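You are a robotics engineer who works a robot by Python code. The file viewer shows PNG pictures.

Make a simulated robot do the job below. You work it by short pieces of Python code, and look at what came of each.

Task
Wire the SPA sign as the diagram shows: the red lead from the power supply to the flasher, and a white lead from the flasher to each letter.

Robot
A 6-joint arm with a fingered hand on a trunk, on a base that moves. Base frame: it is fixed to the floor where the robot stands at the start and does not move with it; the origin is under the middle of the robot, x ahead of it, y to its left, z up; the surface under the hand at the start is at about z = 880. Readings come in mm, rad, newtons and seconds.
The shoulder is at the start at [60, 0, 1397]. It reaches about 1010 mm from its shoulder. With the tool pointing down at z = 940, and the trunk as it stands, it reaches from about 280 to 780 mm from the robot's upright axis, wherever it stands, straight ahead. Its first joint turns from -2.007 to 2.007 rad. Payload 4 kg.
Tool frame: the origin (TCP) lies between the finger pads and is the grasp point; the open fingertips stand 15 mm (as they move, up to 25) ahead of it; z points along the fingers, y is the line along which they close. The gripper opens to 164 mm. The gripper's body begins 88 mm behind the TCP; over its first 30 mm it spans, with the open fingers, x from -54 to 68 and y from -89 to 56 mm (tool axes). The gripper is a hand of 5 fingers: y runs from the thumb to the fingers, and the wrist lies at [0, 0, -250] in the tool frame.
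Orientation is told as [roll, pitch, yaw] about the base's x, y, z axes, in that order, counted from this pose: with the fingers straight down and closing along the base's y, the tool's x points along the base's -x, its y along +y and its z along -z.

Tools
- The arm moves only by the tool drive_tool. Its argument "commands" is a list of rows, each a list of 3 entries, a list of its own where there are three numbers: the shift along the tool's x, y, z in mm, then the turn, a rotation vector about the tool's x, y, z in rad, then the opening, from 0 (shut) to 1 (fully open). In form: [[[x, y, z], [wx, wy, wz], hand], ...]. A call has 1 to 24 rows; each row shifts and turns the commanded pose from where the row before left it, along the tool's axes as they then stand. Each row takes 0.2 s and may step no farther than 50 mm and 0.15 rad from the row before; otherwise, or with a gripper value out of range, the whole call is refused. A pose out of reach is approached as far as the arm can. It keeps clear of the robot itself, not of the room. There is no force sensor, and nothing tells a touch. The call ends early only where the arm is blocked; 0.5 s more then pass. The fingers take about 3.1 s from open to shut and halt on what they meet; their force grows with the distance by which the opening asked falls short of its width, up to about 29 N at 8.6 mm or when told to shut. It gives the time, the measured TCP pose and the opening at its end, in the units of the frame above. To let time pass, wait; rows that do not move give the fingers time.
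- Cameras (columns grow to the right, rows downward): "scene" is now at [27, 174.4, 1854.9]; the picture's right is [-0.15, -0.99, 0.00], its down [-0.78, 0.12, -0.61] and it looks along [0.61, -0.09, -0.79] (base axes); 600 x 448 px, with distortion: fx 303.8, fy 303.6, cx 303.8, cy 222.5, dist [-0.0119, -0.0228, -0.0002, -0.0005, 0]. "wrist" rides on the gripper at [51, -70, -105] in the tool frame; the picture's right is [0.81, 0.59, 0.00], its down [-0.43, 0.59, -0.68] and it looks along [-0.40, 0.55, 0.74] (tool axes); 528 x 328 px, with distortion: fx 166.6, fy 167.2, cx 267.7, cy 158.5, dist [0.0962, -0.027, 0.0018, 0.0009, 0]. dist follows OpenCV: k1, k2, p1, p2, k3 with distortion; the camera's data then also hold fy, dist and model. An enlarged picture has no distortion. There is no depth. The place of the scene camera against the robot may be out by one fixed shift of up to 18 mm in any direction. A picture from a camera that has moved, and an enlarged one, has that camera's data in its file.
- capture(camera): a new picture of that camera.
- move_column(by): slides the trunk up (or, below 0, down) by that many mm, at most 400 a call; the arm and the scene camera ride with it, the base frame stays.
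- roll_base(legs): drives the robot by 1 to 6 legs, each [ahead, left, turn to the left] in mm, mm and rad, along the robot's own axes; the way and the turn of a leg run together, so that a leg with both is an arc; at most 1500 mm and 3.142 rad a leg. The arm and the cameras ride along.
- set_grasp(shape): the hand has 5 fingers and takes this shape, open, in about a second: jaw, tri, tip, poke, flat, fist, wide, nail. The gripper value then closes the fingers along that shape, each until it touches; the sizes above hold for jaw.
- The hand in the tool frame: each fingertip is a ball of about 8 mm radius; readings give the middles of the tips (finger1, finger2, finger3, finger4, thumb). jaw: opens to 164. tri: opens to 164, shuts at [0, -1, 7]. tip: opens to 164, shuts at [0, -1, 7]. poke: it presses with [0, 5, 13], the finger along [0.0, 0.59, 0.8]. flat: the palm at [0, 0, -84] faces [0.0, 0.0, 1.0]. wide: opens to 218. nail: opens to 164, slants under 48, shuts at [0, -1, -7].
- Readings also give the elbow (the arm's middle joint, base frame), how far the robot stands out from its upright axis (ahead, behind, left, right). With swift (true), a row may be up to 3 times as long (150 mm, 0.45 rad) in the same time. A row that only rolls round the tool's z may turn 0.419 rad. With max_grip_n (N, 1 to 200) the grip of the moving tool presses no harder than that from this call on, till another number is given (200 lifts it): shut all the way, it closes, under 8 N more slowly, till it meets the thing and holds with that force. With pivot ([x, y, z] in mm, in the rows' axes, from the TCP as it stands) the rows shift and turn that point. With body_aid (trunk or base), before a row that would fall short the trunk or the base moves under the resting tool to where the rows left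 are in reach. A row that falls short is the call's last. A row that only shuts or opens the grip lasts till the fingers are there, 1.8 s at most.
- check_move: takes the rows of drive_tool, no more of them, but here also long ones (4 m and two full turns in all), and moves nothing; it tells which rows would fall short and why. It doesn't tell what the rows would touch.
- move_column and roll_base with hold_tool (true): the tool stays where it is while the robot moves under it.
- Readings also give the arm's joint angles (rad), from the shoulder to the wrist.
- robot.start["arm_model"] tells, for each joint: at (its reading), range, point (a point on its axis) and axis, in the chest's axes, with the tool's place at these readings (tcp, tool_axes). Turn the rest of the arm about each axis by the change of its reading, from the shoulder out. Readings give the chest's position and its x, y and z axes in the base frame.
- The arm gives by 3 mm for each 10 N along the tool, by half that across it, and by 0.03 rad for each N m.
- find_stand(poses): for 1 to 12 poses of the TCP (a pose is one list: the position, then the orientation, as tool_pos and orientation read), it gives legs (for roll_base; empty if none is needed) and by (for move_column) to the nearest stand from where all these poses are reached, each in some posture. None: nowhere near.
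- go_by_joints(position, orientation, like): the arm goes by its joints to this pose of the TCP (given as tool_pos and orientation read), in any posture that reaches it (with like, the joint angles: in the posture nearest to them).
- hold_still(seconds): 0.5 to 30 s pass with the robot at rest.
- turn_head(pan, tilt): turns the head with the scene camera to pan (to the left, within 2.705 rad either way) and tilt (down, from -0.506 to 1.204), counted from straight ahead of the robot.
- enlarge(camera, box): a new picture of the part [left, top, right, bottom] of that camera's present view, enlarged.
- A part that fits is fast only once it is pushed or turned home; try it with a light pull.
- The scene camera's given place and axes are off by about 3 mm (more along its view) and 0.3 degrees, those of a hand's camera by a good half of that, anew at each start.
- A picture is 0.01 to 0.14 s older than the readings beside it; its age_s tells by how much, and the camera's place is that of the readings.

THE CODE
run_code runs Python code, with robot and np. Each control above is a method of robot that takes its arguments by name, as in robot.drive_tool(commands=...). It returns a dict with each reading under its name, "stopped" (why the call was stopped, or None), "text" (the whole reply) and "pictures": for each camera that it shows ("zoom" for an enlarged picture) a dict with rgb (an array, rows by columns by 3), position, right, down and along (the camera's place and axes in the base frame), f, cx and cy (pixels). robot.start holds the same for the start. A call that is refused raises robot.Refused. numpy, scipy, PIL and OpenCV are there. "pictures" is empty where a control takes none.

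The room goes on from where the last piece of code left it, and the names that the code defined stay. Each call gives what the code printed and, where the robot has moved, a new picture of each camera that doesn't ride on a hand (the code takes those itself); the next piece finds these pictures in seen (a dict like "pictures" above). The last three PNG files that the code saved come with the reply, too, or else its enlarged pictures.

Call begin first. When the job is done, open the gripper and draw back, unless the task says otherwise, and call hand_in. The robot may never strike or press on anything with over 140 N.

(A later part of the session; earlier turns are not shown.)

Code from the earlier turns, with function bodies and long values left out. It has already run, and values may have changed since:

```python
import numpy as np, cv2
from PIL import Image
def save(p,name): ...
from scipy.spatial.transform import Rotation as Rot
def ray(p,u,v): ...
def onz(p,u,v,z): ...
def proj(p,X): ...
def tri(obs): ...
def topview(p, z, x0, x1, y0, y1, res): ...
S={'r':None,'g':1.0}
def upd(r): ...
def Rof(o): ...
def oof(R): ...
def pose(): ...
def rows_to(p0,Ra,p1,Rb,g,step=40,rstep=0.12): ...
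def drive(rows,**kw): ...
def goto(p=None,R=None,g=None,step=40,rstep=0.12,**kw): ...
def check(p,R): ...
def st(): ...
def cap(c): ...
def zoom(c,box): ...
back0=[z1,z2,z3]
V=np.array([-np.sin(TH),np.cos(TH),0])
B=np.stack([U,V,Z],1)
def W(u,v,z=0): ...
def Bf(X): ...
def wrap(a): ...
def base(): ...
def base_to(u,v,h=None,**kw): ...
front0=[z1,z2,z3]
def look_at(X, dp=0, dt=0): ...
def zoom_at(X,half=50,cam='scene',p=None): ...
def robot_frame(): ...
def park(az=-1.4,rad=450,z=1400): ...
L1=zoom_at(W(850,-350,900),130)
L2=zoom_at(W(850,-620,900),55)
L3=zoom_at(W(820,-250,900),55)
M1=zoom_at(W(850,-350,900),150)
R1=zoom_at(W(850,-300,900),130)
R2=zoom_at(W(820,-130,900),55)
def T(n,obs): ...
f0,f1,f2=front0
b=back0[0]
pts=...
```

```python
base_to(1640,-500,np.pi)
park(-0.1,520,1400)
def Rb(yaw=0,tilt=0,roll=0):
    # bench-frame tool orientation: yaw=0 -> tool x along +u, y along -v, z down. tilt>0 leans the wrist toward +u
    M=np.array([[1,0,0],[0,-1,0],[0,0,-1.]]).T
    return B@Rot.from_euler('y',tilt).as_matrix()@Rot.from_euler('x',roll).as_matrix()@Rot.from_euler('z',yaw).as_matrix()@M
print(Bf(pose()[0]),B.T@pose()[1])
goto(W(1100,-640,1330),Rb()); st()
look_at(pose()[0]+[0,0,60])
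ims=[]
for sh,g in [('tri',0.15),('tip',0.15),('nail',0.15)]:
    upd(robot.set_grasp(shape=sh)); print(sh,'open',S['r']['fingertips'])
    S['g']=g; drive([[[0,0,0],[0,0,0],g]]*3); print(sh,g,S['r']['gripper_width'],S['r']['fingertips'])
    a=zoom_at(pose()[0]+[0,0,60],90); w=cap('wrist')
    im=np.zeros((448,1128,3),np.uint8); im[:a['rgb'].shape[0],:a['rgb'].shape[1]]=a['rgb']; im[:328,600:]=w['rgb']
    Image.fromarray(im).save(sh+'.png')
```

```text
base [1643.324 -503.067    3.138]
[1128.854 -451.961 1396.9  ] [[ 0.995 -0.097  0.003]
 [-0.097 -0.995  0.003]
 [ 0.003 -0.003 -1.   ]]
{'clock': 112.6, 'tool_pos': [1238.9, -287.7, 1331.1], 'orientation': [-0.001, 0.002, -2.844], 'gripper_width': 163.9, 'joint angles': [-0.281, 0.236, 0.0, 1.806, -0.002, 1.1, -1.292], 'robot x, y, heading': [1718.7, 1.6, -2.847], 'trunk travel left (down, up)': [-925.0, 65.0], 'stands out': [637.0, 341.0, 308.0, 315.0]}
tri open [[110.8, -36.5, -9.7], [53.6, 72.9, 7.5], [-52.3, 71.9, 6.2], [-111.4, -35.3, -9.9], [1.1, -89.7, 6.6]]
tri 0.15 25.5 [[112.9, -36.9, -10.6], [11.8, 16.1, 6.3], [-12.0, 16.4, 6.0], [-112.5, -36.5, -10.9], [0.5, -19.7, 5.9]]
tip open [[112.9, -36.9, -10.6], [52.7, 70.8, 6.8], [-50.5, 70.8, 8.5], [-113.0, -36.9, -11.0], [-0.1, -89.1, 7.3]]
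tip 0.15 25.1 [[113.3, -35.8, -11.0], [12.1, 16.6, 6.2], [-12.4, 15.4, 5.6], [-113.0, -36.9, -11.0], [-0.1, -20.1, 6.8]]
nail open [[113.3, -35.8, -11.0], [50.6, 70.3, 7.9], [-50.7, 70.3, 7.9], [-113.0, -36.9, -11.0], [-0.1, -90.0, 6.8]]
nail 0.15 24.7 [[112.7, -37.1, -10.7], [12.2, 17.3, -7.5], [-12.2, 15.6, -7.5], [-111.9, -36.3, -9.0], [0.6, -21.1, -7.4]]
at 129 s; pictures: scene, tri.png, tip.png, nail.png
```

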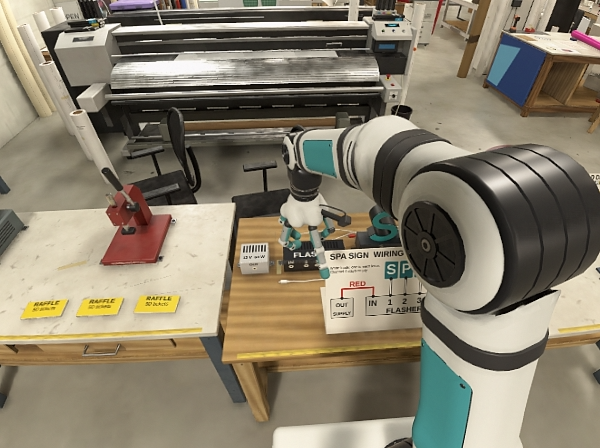

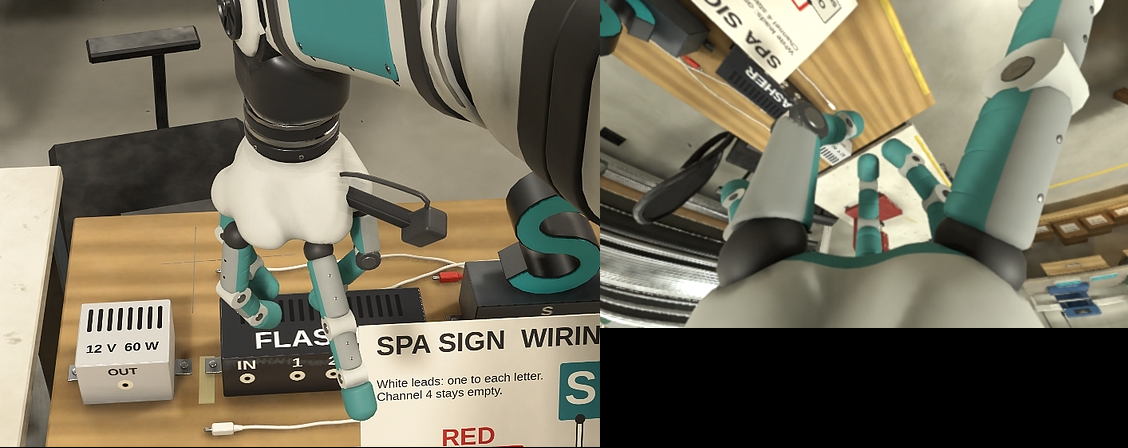

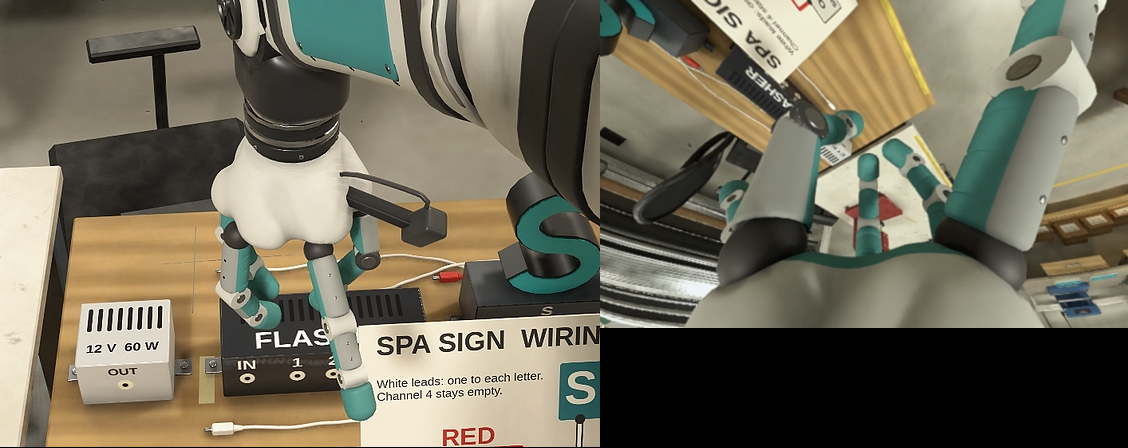

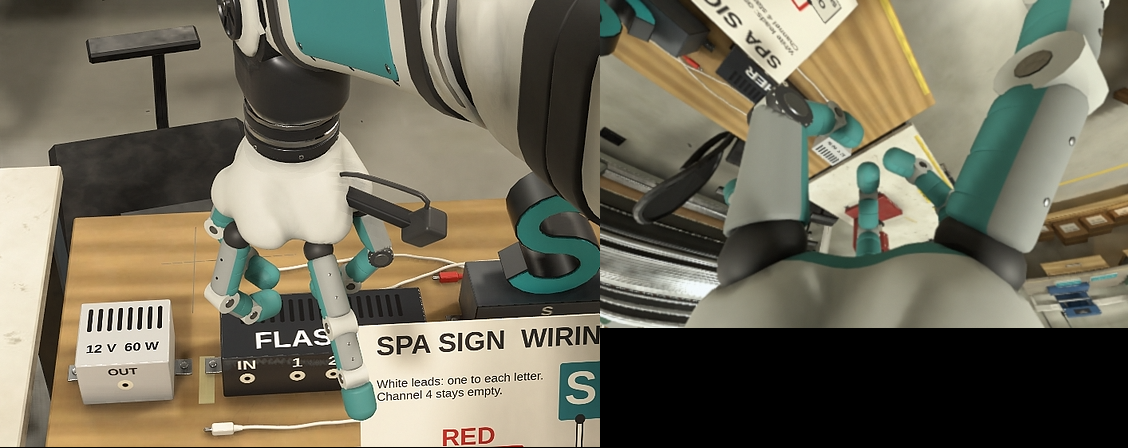

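```python
print(Bf(cap('scene')['position']))
R=Rb(roll=-1.4); print(B.T@R)
print(check(W(1180,-850,1480),R))
for yaw in (-np.pi/2,np.pi/2): print(check(W(1180,-850,1480),R@Rot.from_euler('z',yaw).as_matrix()))
```

```text
[1601.293 -683.164 1868.1  ]
[[ 1.     0.    -0.   ]
 [-0.    -0.17  -0.985]
 [ 0.     0.985 -0.17 ]]
every row is in reach
fingertips at the last pose, as now bent (base frame): [[1480.0, -415.0, 1446.0], [1387.0, -457.0, 1498.0], [1364.0, -463.0, 1497.0], [1267.0, -483.0, 1446.0], [1374.0, -455.0, 1461.0]]
would fall short: row 4, 5 (row 4: joint 6 at its end (1 is at the shoulder); short by 42.0 mm and 0.314 rad; another posture of the arm reaches the last pose; with body_aid the robot looks for a place from which the rows are in reach)
fingertips at the last pose, as now bent (base frame): [[1333.0, -447.0, 1371.0], [1391.0, -451.0, 1470.0], [1391.0, -454.0, 1493.0], [1345.0, -485.0, 1591.0], [1355.0, -464.0, 1481.0]]
would fall short: row 2, 3 (row 2: joint 5 at its end (1 is at the shoulder); short by 17.0 mm and 0.122 rad; another posture of the arm reaches the last pose; with body_aid the robot looks for a place from which the rows are in reach)
fingertips at the last pose, as now bent (base frame): [[1415.0, -462.0, 1593.0], [1359.0, -465.0, 1493.0], [1359.0, -460.0, 1470.0], [1404.0, -428.0, 1372.0], [1395.0, -452.0, 1481.0]]
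at 129 s; pictures: scene
```

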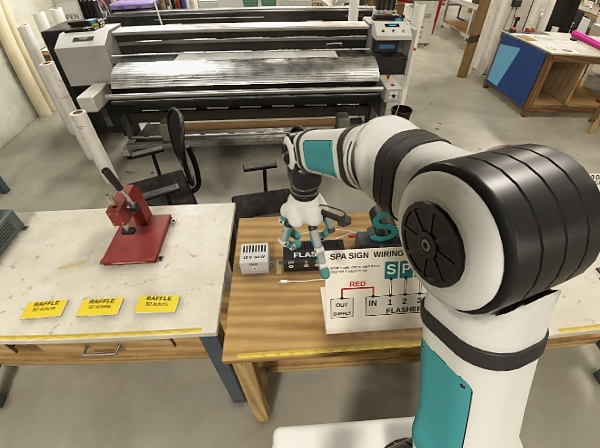

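```python
goto(W(1180,-850,1480),Rb(roll=-1.4)); st()
look_at(pose()[0]+0.06*1000*V)
def setg(g,n=2,**kw):
    S['g']=g; return drive([[[0,0,0],[0,0,0],float(g)]]*n,**kw)
def hand_shot(half=60):
    p,R=pose(); a=zoom_at(p+R@np.array([0,0,-55.]),half); a['tool']=(p,R); a['tips']=S['r']['fingertips']; return a
def ortho(a,ax1,ax2,ax3=0.,ext=((-130,130),(-160,40)),res=0.5):
    # resample onto a plane through the TCP spanned by tool directions ax1 (right), ax2 (down)
    p,R=a['tool']; xs=np.arange(*ext[0],res); ys=np.arange(*ext[1],res); X,Y=np.meshgrid(xs,ys)
    P=p+(X.ravel()[:,None]*np.array(ax1)+Y.ravel()[:,None]*np.array(ax2))@R.T
    m=proj(a,P).reshape(X.shape+(2,)).astype(np.float32)
    im=cv2.remap(np.asarray(a['rgb']),m[...,0],m[...,1],cv2.INTER_CUBIC).copy()
    for x in range(-120,121,20):
        c=int((x-ext[0][0])/res); im[:,c]=(im[:,c]*0.6+np.array([255,0,0])*(0.4 if x else 0.4)).astype(np.uint8)
    for y in range(-140,41,20):
        c=int((y-ext[1][0])/res)
        if c<im.shape[0]: im[c]=(im[c]*0.6+np.array([255,0,0])*0.4).astype(np.uint8)
    return im
shots={}
for sh in ['nail','tri','jaw']:
    upd(robot.set_grasp(shape=sh)); setg(0.09,3); print(sh,S['r']['gripper_width'],S['r']['fingertips'])
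    a=hand_shot(80); shots[sh]=a; save(a,sh+'.png')
p,R=pose(); print(R.T@(a['position']-p))
```

```text
{'clock': 131.6, 'tool_pos': [1377.8, -465.2, 1480.2], 'orientation': [1.403, 0.005, -2.843], 'gripper_width': 24.7, 'joint angles': [-0.25, 0.089, 0.0, 2.155, 1.59, 1.278, -2.225], 'robot x, y, heading': [1718.7, 1.6, -2.847], 'trunk travel left (down, up)': [-925.0, 65.0], 'stands out': [581.0, 341.0, 356.0, 315.0]}
nail 15.1 [[110.0, -36.3, -9.4], [7.9, 12.2, -8.6], [-7.6, 12.4, -8.6], [-109.8, -34.5, -8.1], [-0.2, -15.1, -7.9]]
tri 14.6 [[113.2, -36.9, -10.5], [8.5, 11.9, 7.3], [-8.7, 12.2, 7.0], [-111.7, -35.7, -10.1], [0.4, -15.9, 5.9]]
jaw 14.8 [[14.2, -4.6, 6.2], [8.8, 10.9, 5.8], [-8.4, 12.3, 5.7], [-14.0, -4.6, 5.7], [0.1, -15.5, 6.5]]
[ 423.196  359.091 -204.426]
at 147 s; pictures: scene, nail.png, tri.png, jaw.png
```

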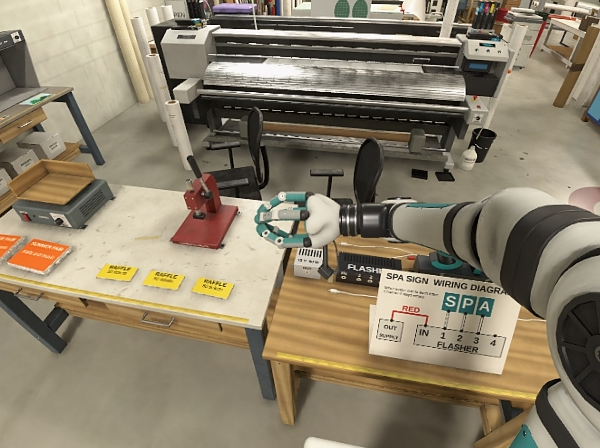

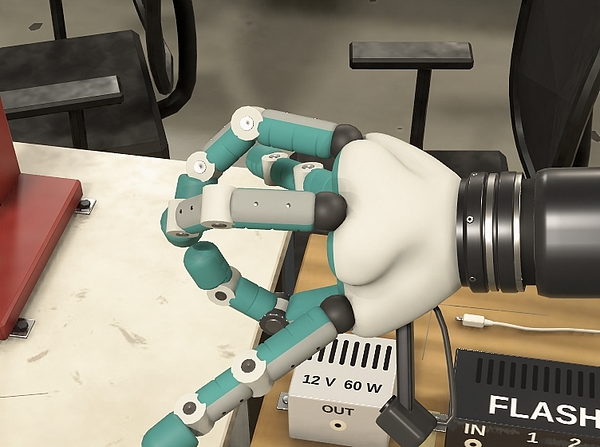

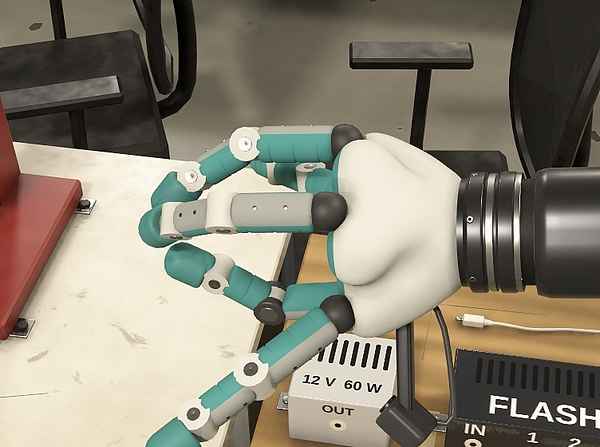

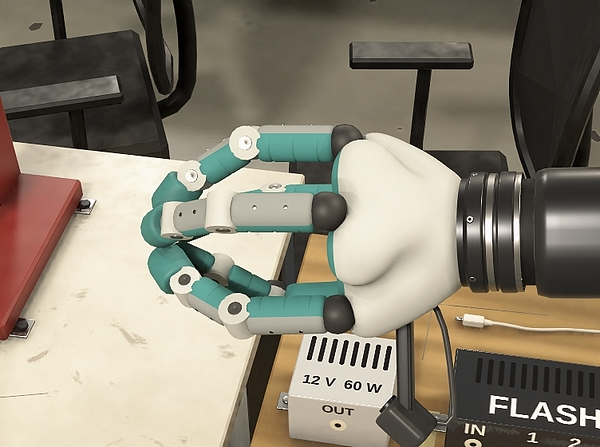

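```python
ims=[]
for sh in ['poke','flat','fist','wide']:
    upd(robot.set_grasp(shape=sh)); print(sh,'open',S['r']['gripper_width'],S['r']['fingertips'])
    a=hand_shot(80); 
    try:
        setg(0.05,3)
    except Exception as e: print(e)
    print(sh,S['r']['gripper_width'],S['r']['fingertips'])
    b=hand_shot(80); shots[sh]=(a,b); ims.append(np.hstack([a['rgb'],b['rgb']]))
Image.fromarray(np.vstack(ims[:2])).save('a.png');Image.fromarray(np.vstack(ims[2:])).save('b.png')
```

```text
poke open 0.1 [[24.1, -8.1, -27.7], [14.6, 20.4, -28.1], [-14.9, 20.1, -30.4], [-24.1, -8.1, -30.2], [0.0, 1.0, 4.7]]
poke 0.1 [[24.4, -7.9, -31.3], [16.3, 22.5, -31.3], [-16.3, 22.1, -31.5], [-25.5, -8.5, -31.9], [-0.4, -0.1, 5.8]]
flat open 0.1 [[27.5, -5.2, 15.3], [14.7, 21.8, 14.8], [-12.8, 22.8, 14.7], [-25.9, -1.6, 14.1], [0.2, 22.0, -6.5]]
flat 0.1 [[25.4, -3.6, 15.6], [14.5, 20.5, 15.2], [-12.5, 21.5, 15.0], [-25.7, -2.4, 14.4], [0.2, 26.0, -10.4]]
fist open 0.1 [[-9.3, -18.8, -9.3], [8.4, -14.3, -13.6], [0.9, 2.9, -10.0], [3.5, -6.3, -8.5], [-0.2, 15.5, -27.6]]
fist 0.1 [[-12.3, -16.2, -17.1], [5.4, -12.4, -18.1], [2.9, 8.6, -15.2], [4.5, 0.0, -15.7], [-0.5, 17.8, -35.9]]
wide open 181.4 [[87.9, -32.4, 4.0], [58.9, 75.1, 4.9], [-54.7, 78.3, 4.2], [-91.5, -30.5, 4.1], [0.4, -104.4, -2.8]]
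wide 10.3 [[12.4, -3.8, 5.9], [8.1, 10.5, 7.1], [-7.5, 11.4, 7.4], [-12.2, -3.9, 6.4], [0.8, -14.2, 7.1]]
at 174 s; pictures: scene, a.png, b.png
```

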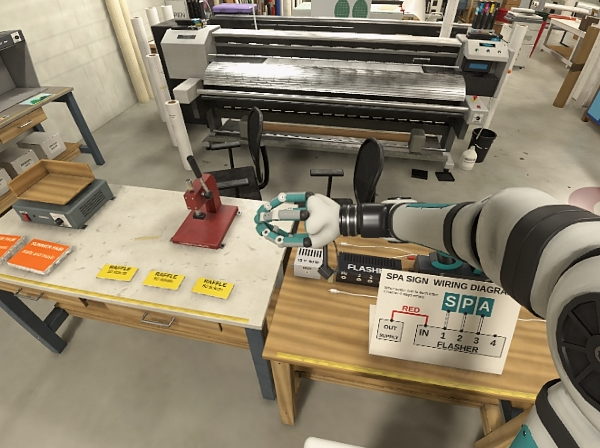

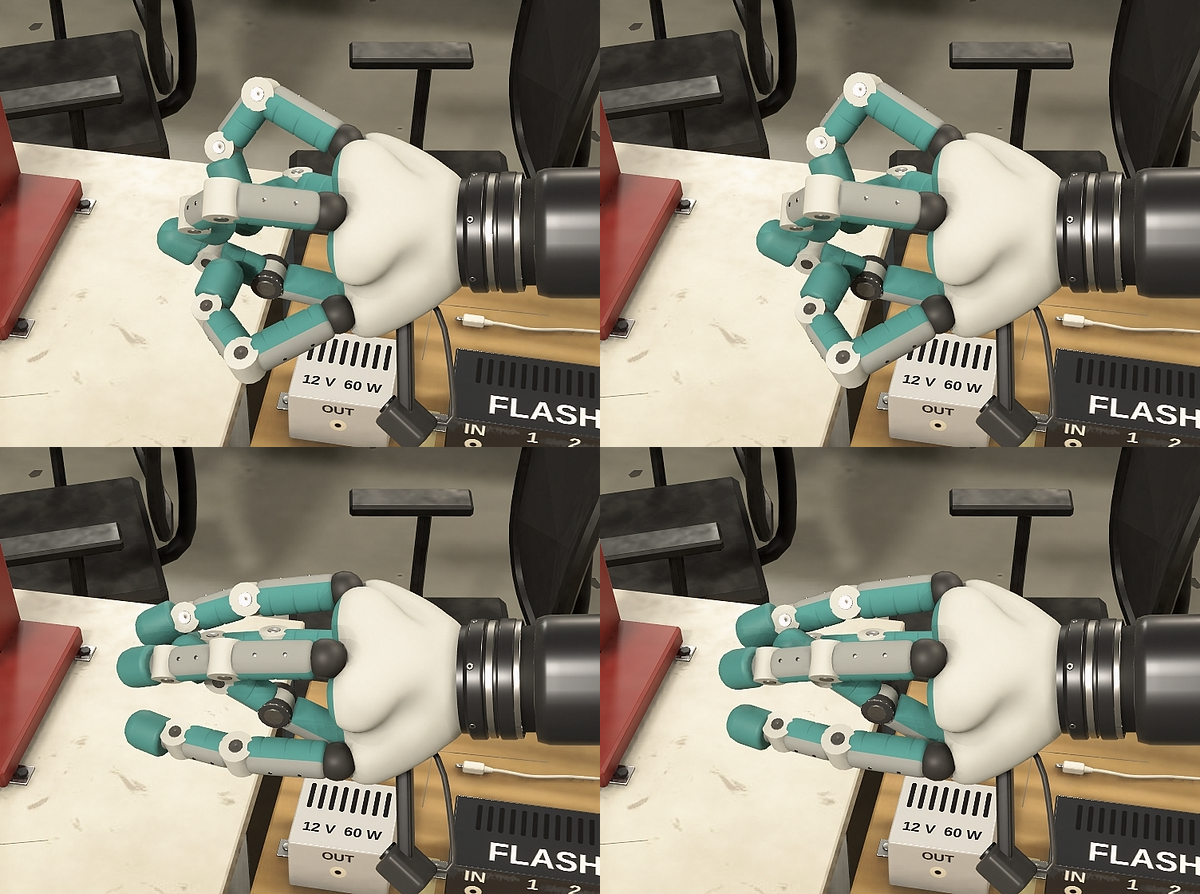

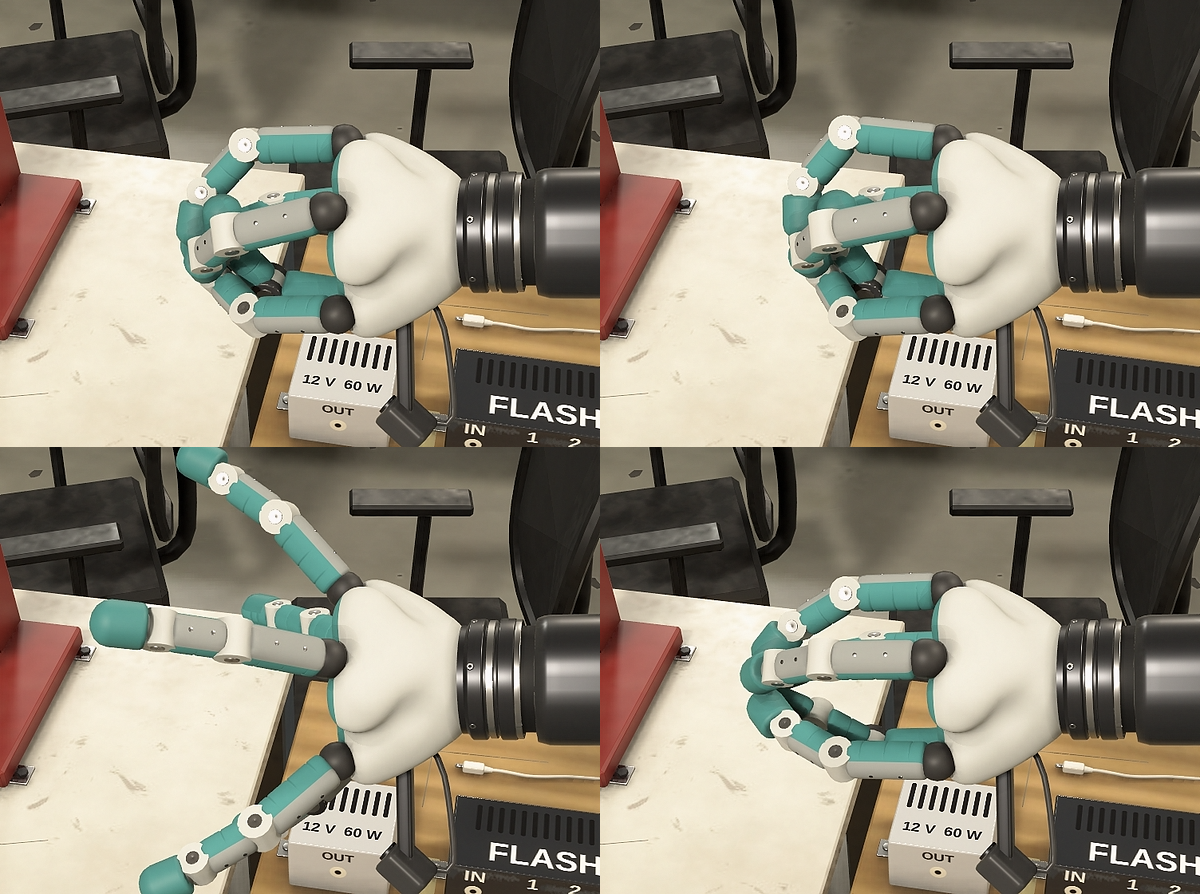

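```python
upd(robot.set_grasp(shape='jaw')); setg(0.45)
goto(W(1100,-780,1330),Rb()); 
print(check(W(930,-760,1000),Rb()))
goto(W(940,-770,1200),Rb()); goto(W(930,-760,1010),Rb()); st()
w=cap('wrist'); save(w,'a.png')
z=zoom_at(W(905,-712,882),44,'wrist',w); save(z,'b.png'); print(z['f'],z['rgb'].shape)
z2=zoom_at(W(849,-680,906),44,'wrist',w); save(z2,'c.png')
```

```text
every row is in reach
fingertips at the last pose, as now bent (base frame): [[1148.0, -426.0, 994.0], [1147.0, -479.0, 994.0], [1097.0, -494.0, 994.0], [1066.0, -451.0, 994.0], [1098.0, -409.0, 993.0]]
{'clock': 183.7, 'tool_pos': [1112.3, -453.5, 1008.6], 'orientation': [-0.001, -0.003, -2.845], 'gripper_width': 74.1, 'joint angles': [-0.382, 1.251, 0.0, 0.958, 0.0, 0.929, -1.194], 'robot x, y, heading': [1718.7, 1.6, -2.847], 'trunk travel left (down, up)': [-925.0, 65.0], 'stands out': [789.0, 341.0, 332.0, 315.0]}
1028.4 (328, 528, 3)
at 184 s; pictures: scene, a.png, b.png, c.png
```

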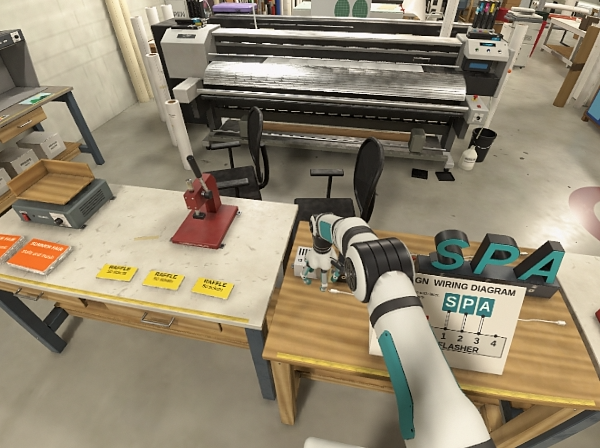

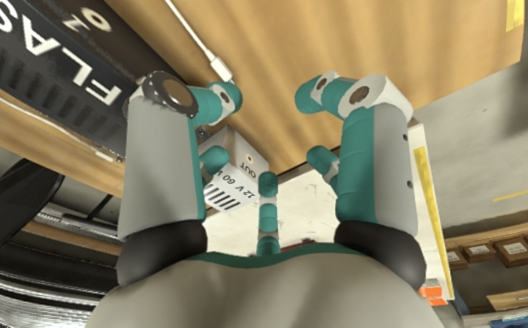

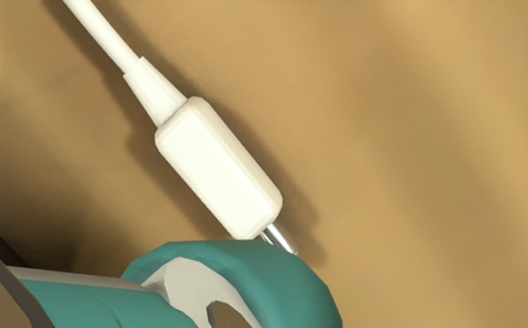

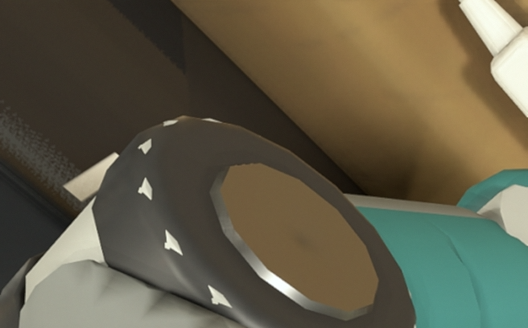

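```python
views=[]
for i,(u,v,zz) in enumerate([(912,-730,950),(930,-715,965),(870,-760,990)]):
    goto(W(u,v,zz+0),Rb(),step=25)
    w=cap('wrist'); z=zoom_at(W(905,-712,884),44,'wrist',w); views.append(z)
    print(Bf(pose()[0]),Bf(z['position']))
    Image.fromarray(cv2.resize(np.asarray(z['rgb']),None,fx=2,fy=2,interpolation=cv2.INTER_CUBIC)).save('abc'[i]+'.png')
```

```text
[ 912.229 -729.804  951.4  ] [ 961.866 -660.838 1055.3  ]
[ 928.837 -715.239  965.9  ] [ 979.517 -644.92  1070.2  ]
[ 875.51  -755.349  987.1  ] [ 925.815 -685.229 1091.6  ]
at 187 s; pictures: scene, a.png, b.png, c.png
```

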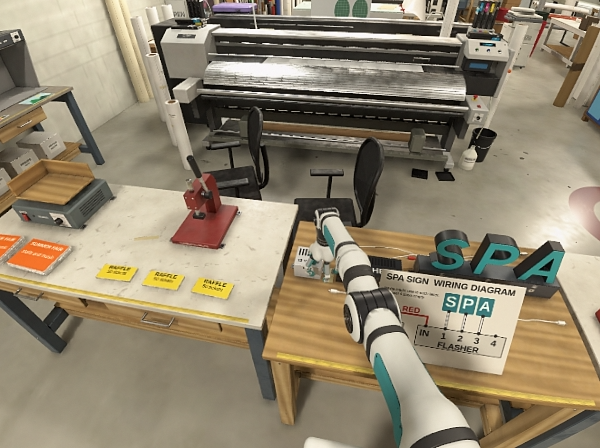

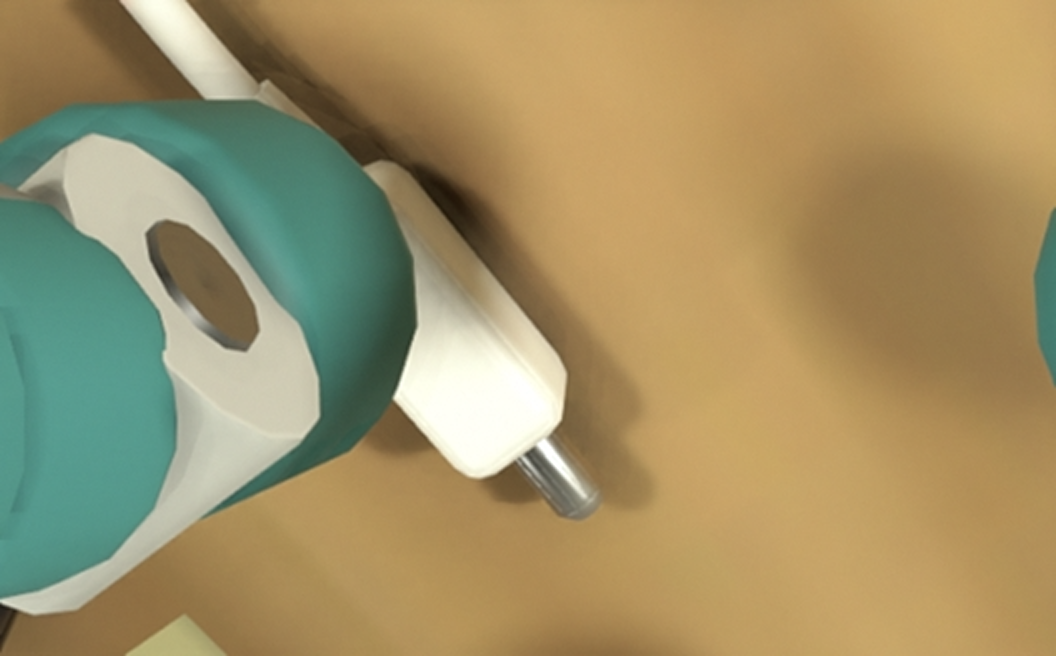

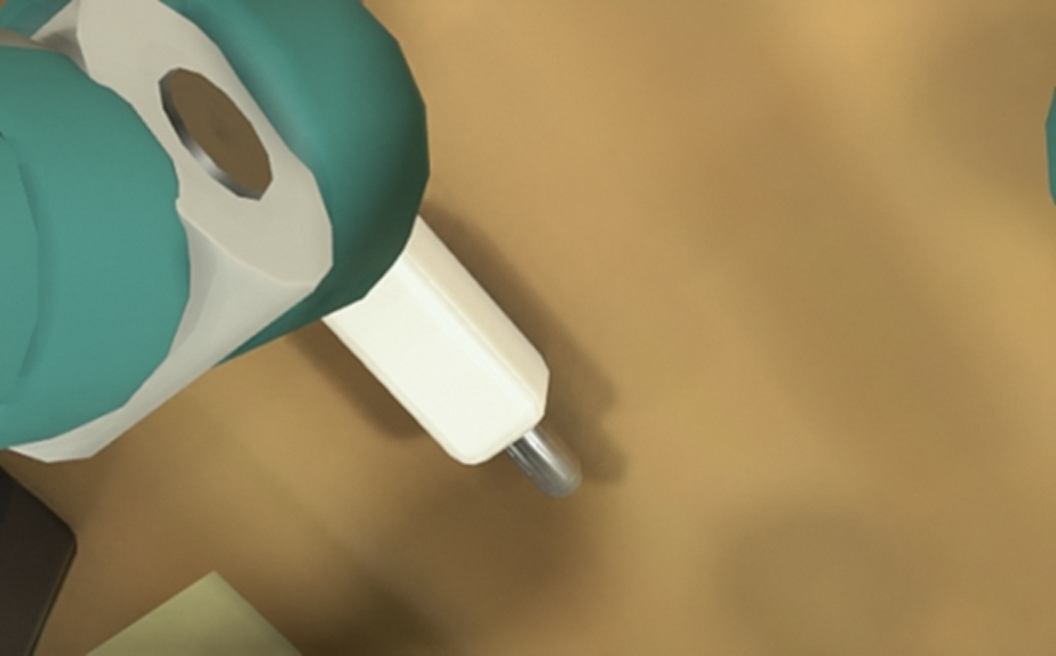

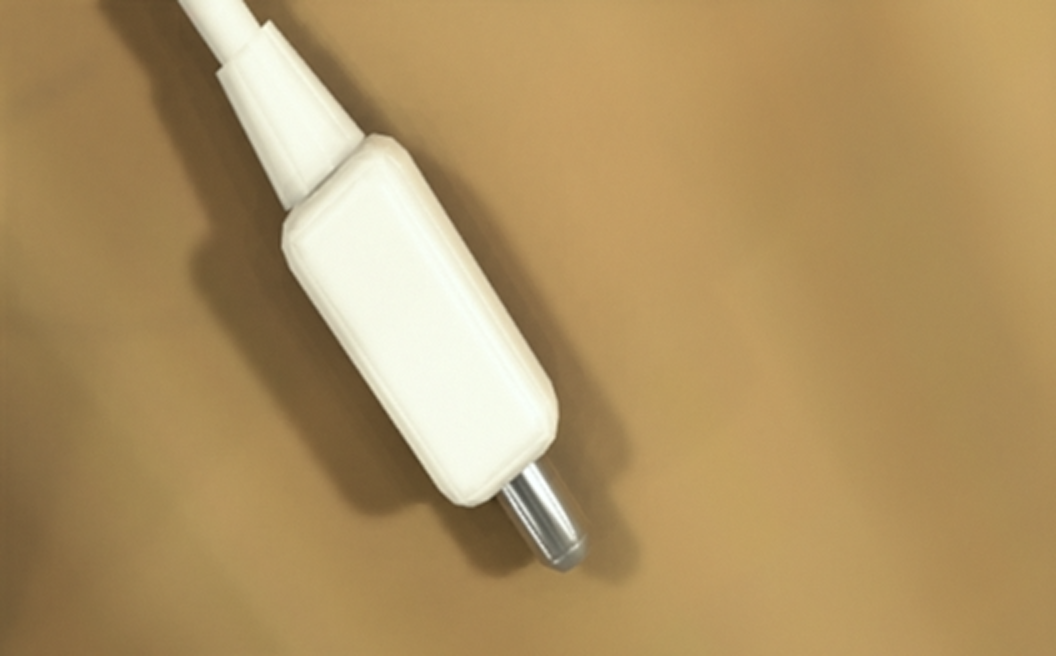

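```python
def h2(p,u,v): return (p,(u+0.5)/2-0.5,(v+0.5)/2-0.5)
T('pintip',[h2(views[0],587,510),h2(views[1],566,487),h2(views[2],571,566)])
T('topcornerL',[h2(views[0],474,478),h2(views[1],467,465),h2(views[2],466,507)])
T('tape',[h2(views[0],185,615),h2(views[1],213,572)])
for n,(u,v,zz) in dict(frontL=(464,512,893),rearL=(276,240,893),rearR=(385,160,893),frontR=(555,440,893),tip=(571,566,887),pinL=(497,495,887),pinR=(547,460,887),bootL=(217,72,887),bootR=(269,22,887),boot0L=(287,208,887),boot0R=(365,137,887),cabL=(195,25,887),cabR=(245,0,887)).items(): print(n,Bf(onz(*h2(views[2],u,v),zz)))
sv=[]
for i,(u,v,zz) in enumerate([(930,-850,975),(915,-790,965),(930,-715,965)]):
    goto(W(u,v,zz+0),Rb(),step=25)
    w=cap('wrist'); save(w,'abc'[i]+'.png'); print(Bf(pose()[0]),proj(w,[W(849,-825,909),W(849,-680,909)]))
```

```text
pintip [ 897.2 -729.3  884.2] [0.81, 0.53, 0.35]
topcornerL [ 893.1 -718.8  889.8] [0.72, 0.56, 0.16]
tape [ 863.2 -712.6  891.4] [0.57, 0.57]
frontL [ 893.106 -718.471  893.   ]
rearL [ 892.781 -694.385  893.   ]
rearR [ 903.05  -695.504  893.   ]
frontR [ 902.608 -718.709  893.   ]
tip [ 897.268 -728.582  887.   ]
pinL [ 895.288 -720.132  887.   ]
pinR [ 900.449 -720.541  887.   ]
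bootL [ 895.223 -683.738  887.   ]
bootR [ 900.545 -683.839  887.   ]
boot0L [ 893.925 -693.568  887.   ]
boot0R [ 902.007 -693.726  887.   ]
cabL [ 895.787 -680.602  887.   ]
cabR [ 899.924 -681.759  887.   ]
[ 931.471 -850.054  977.4  ] [[201.083 130.684]
 [ 33.222 -10.298]]
[ 916.413 -790.09   964.2  ] [[241.861 162.756]
 [118.923  57.511]]
[ 928.521 -713.886  961.9  ] [[268.429 193.417]
 [191.963 131.135]]
at 192 s; pictures: scene, a.png, b.png, c.png
```

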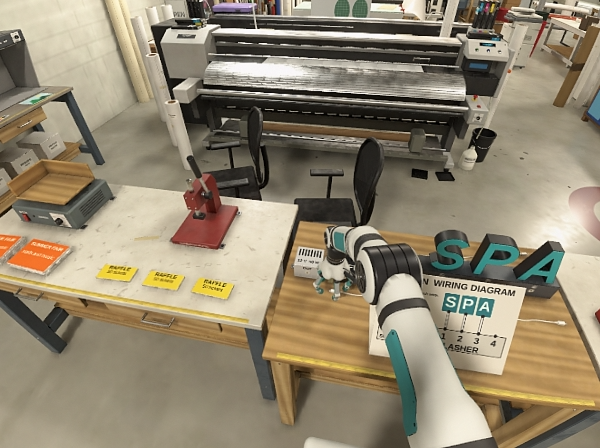

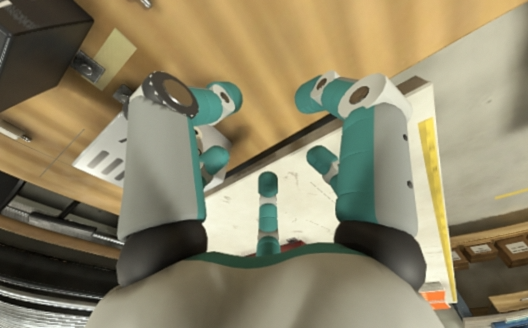

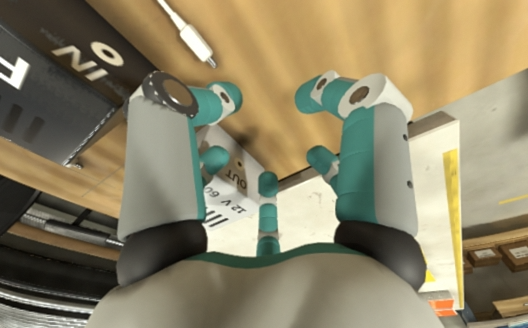

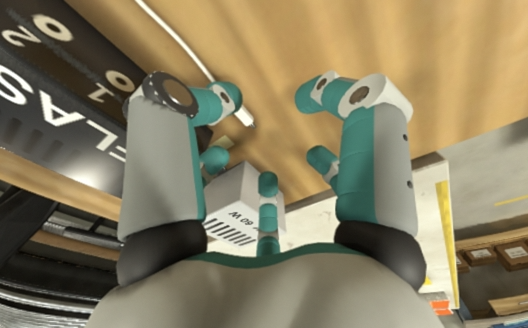

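```python
goto(W(930,-760,1100),Rb()); goto(W(1100,-780,1330),Rb())
upd(robot.set_grasp(shape='jaw'))
Rs=Rb(roll=-1.4)
goto(W(1200,-760,1500),Rs); look_at(pose()[0]+60*V)
fs=[]
for i,g in enumerate([0.2,0.32]):
    setg(g,2); a=hand_shot(50); fs.append(a); print(S['r']['gripper_width'],a['tips'])
    p,R=a['tool']; print(R.T@(a['position']-p))
    im=cv2.resize(np.asarray(a['rgb']),None,fx=2,fy=2,interpolation=cv2.INTER_CUBIC)
    for t in a['tips']:
        q=proj(a,p+R@np.array(t))[0]*2+0.5; cv2.circle(im,(int(q[0]),int(q[1])),int(16*a['f']/np.linalg.norm(a['position']-p)),(255,0,0),1)
    for zz in range(-200,21,20):
        q=proj(a,p+R@np.array([0,0,zz]))[0]*2+0.5; cv2.circle(im,(int(q[0]),int(q[1])),2,(255,255,0),-1)
    Image.fromarray(im).save('ab'[i]+'.png')
```

```text
32.2 [[22.7, -6.7, 6.5], [13.7, 19.3, 7.1], [-13.7, 19.4, 6.1], [-23.4, -7.5, 6.4], [-0.2, -25.1, 7.0]]
[ 401.178  351.552 -150.568]
51.7 [[32.3, -9.6, 6.9], [20.0, 27.2, 6.4], [-20.1, 28.4, 7.1], [-31.3, -9.8, 6.8], [0.7, -33.9, 6.7]]
[ 401.178  351.552 -150.568]
at 204 s; pictures: scene, a.png, b.png
```

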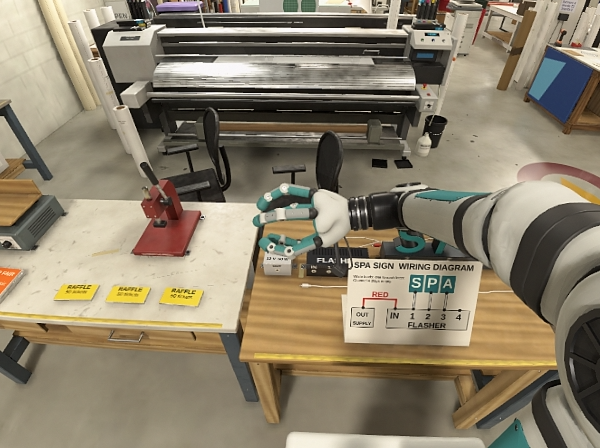

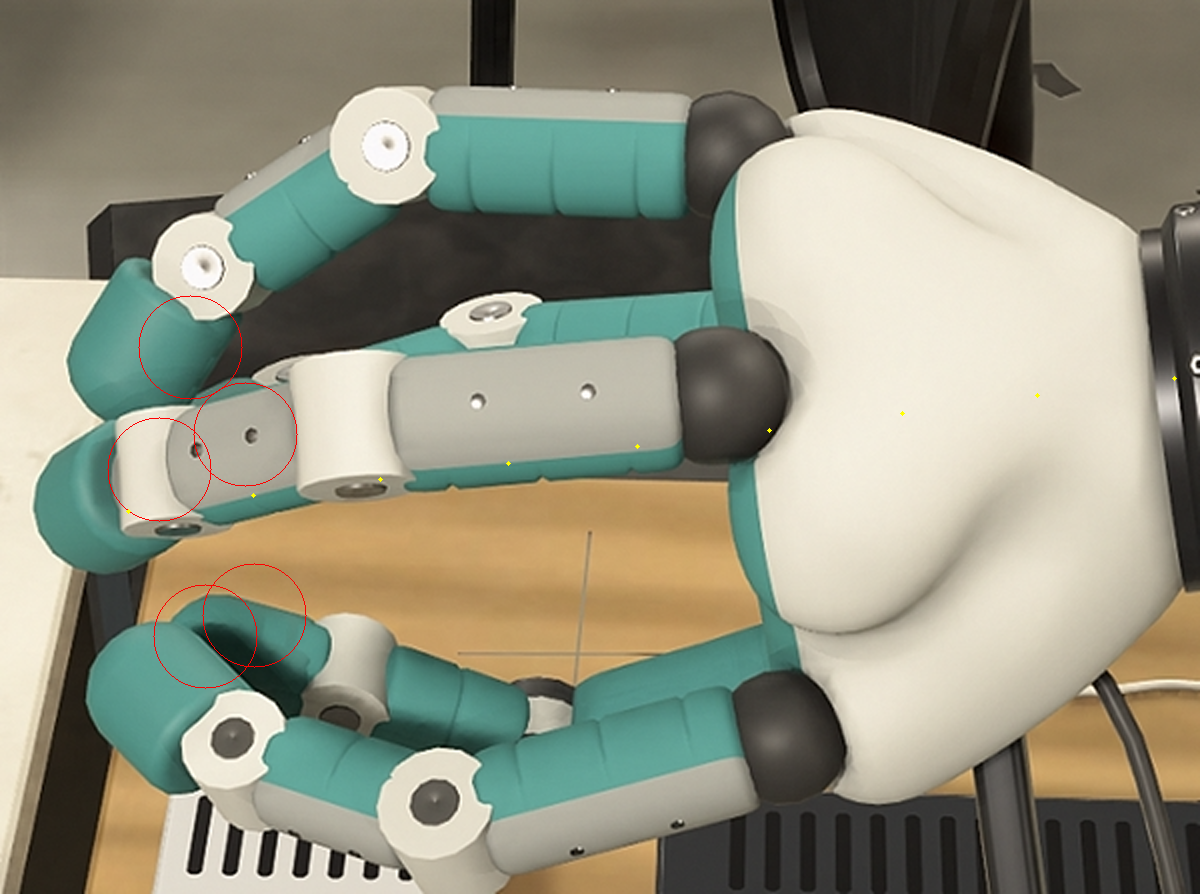

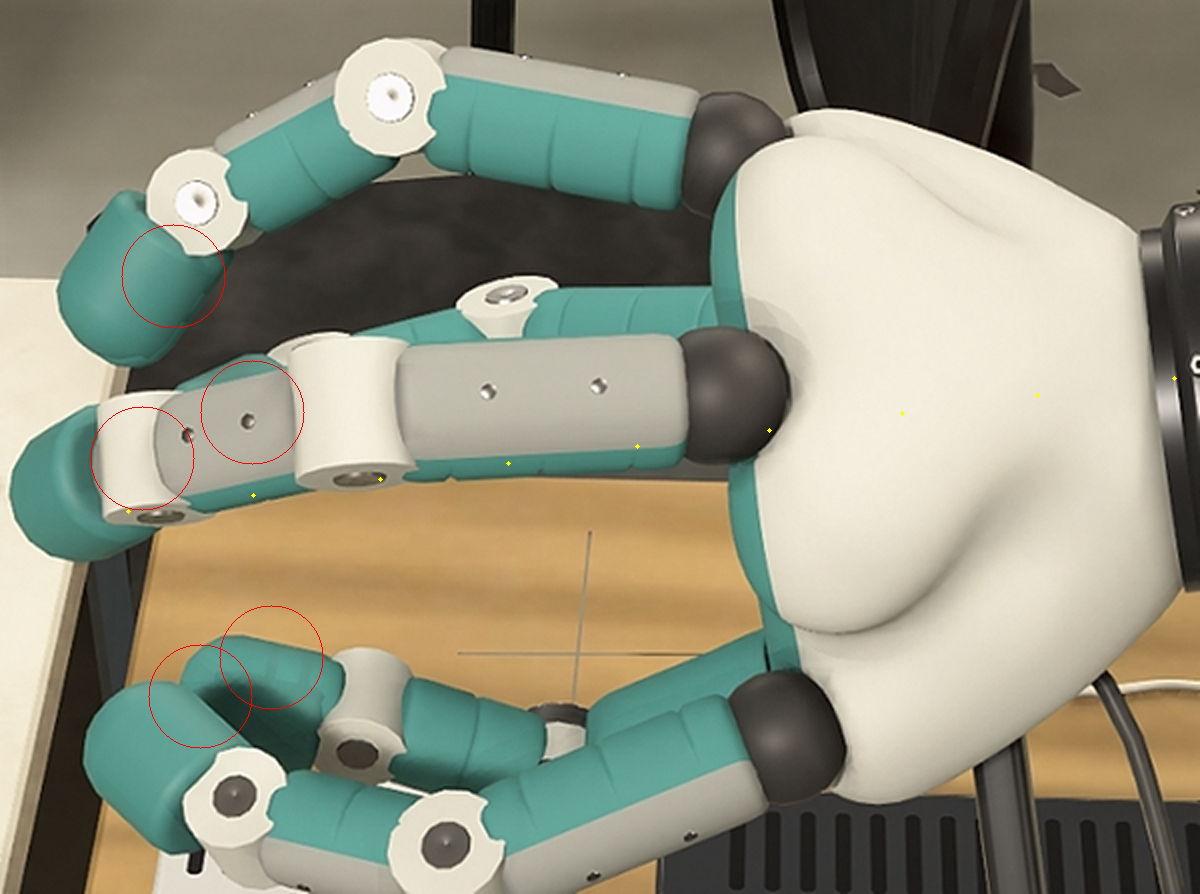

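```python
goto(W(1100,-560,1330),Rb(np.pi/2))
look_at(pose()[0]+[0,0,200],dp=0.3)
a=zoom_at(pose()[0]+[0,0,170],130); save(a,'a.png'); st()
p,R=pose(); print(a['f'],np.linalg.norm(a['position']-(p+[0,0,250])),proj(a,[p+[0,0,250],p+[0,0,180],p,p+R@np.array([51,-70,-105])]), S['r']['elbow'])
```

```text
{'clock': 206.9, 'tool_pos': [1368.0, -377.3, 1495.0], 'orientation': [1.344, -0.018, -2.842], 'gripper_width': 51.8, 'joint angles': [-0.047, -0.031, 0.0, 2.215, 1.408, 1.405, -2.185], 'robot x, y, heading': [1718.6, 1.6, -2.847], 'trunk travel left (down, up)': [-925.0, 65.0], 'stands out': [515.0, 341.0, 308.0, 315.0]}
688.6 429.66300748377216 [[310.398 108.698]
 [297.349 209.697]
 [271.153 412.446]
 [423.314 558.546]] [1628.9, -25.4, 1749.8]
at 207 s; pictures: scene, a.png
```

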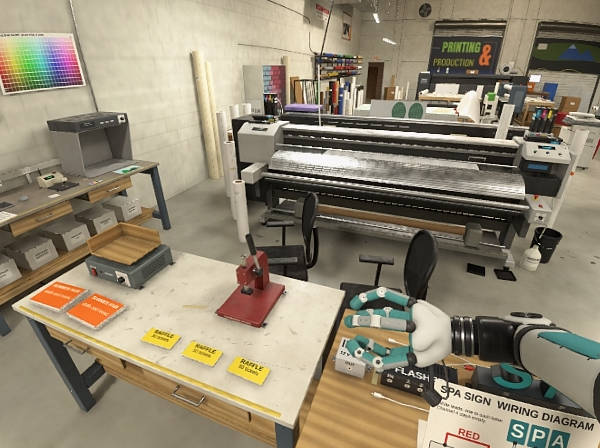

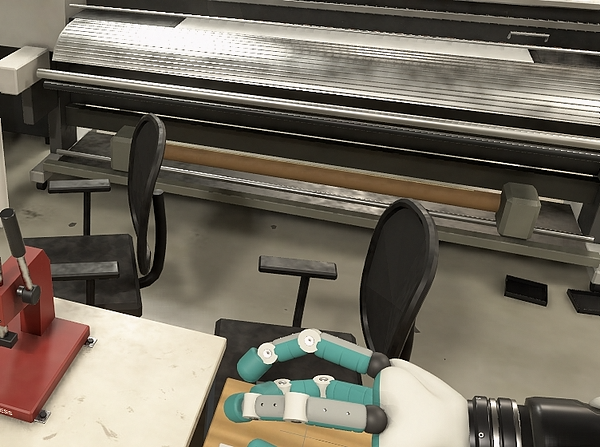

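```python
print(S['r']['text'][:400])
class Short(Exception): pass
def goto(p=None,R=None,g=None,step=40,rstep=0.12,tol=6,**kw):
    p0,Ra=pose()
    if g is not None: S['g']=g
    p=p0 if p is None else np.array(p,float); R=Ra if R is None else R
    r=drive(rows_to(p0,Ra,p,R,S['g'],step,rstep),**kw)
    p1,R1=pose(); e=np.linalg.norm(p1-p); er=Rot.from_matrix(R1.T@R).magnitude()
    if e>tol or er>0.04 or r.get('stopped'):
        raise Short(f'short by {e:.1f} mm {er:.3f} rad at {Bf(p1)}; '+r['text'][:300]+str(r['joint angles']))
    return r
def drive(rows,**kw):
    r=None
    for i in range(0,len(rows),24):
        t0=S['r']['clock']; ch=rows[i:i+24]
        r=upd(robot.drive_tool(commands=ch,**kw))
        if r.get('stopped') or not r['text'].startswith('clock'): print('NOTE:',r['text'].split('clock:')[0]); 
        if r.get('stopped'): break
    return r
goto(W(1100,-780,1380),Rb()); goto(W(1100,-560,1330),Rb(-np.pi/2))
look_at(pose()[0]+[0,0,200],dp=0.3)
a=zoom_at(pose()[0]+[0,0,170],130); save(a,'a.png'); st()
p,R=pose(); print(B.T@R,a['f'],np.linalg.norm(a['position']-(p+[0,0,250])),proj(a,[p+[0,0,250],p+[0,0,180],p,p+R@np.array([51,-70,-105])]), S['r']['elbow'])
```

```text
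clock: 206.9
tool_pos: [1368.0, -377.3, 1495.0]
orientation: [1.344, -0.018, -2.842]
gripper_width: 51.8
shape: jaw
fingertips: [[32.3, -9.6, 6.9], [20.0, 27.2, 6.4], [-20.1, 28.4, 7.1], [-31.3, -9.8, 6.8], [0.7, -33.9, 6.7]]
joint angles: [-0.047, -0.031, 0.0, 2.215, 1.408, 1.405, -2.185]
elbow: [1628.9, -25.4, 1749.8]
trunk travel left (down, up): [-925.0, 65.0]
robot x, y, heading: [1718.6, 1.6
{'clock': 216.6, 'tool_pos': [1214.3, -210.2, 1332.1], 'orientation': [0.006, 0.002, 1.867], 'gripper_width': 51.8, 'joint angles': [-0.12, 0.19, 0.0, 1.866, 0.002, 1.08, 0.119], 'robot x, y, heading': [1718.6, 1.6, -2.847], 'trunk travel left (down, up)': [-925.0, 65.0], 'stands out': [606.0, 341.0, 308.0, 315.0]}
[[-0.002 -1.    -0.006]
 [-1.     0.002 -0.002]
 [ 0.002  0.006 -1.   ]] 688.0 595.6957025193318 [[308.939 146.342]
 [296.664 213.07 ]
 [271.367 350.591]
 [238.744 329.249]] [1559.0, -58.9, 1736.3]
at 217 s; pictures: scene, a.png
```

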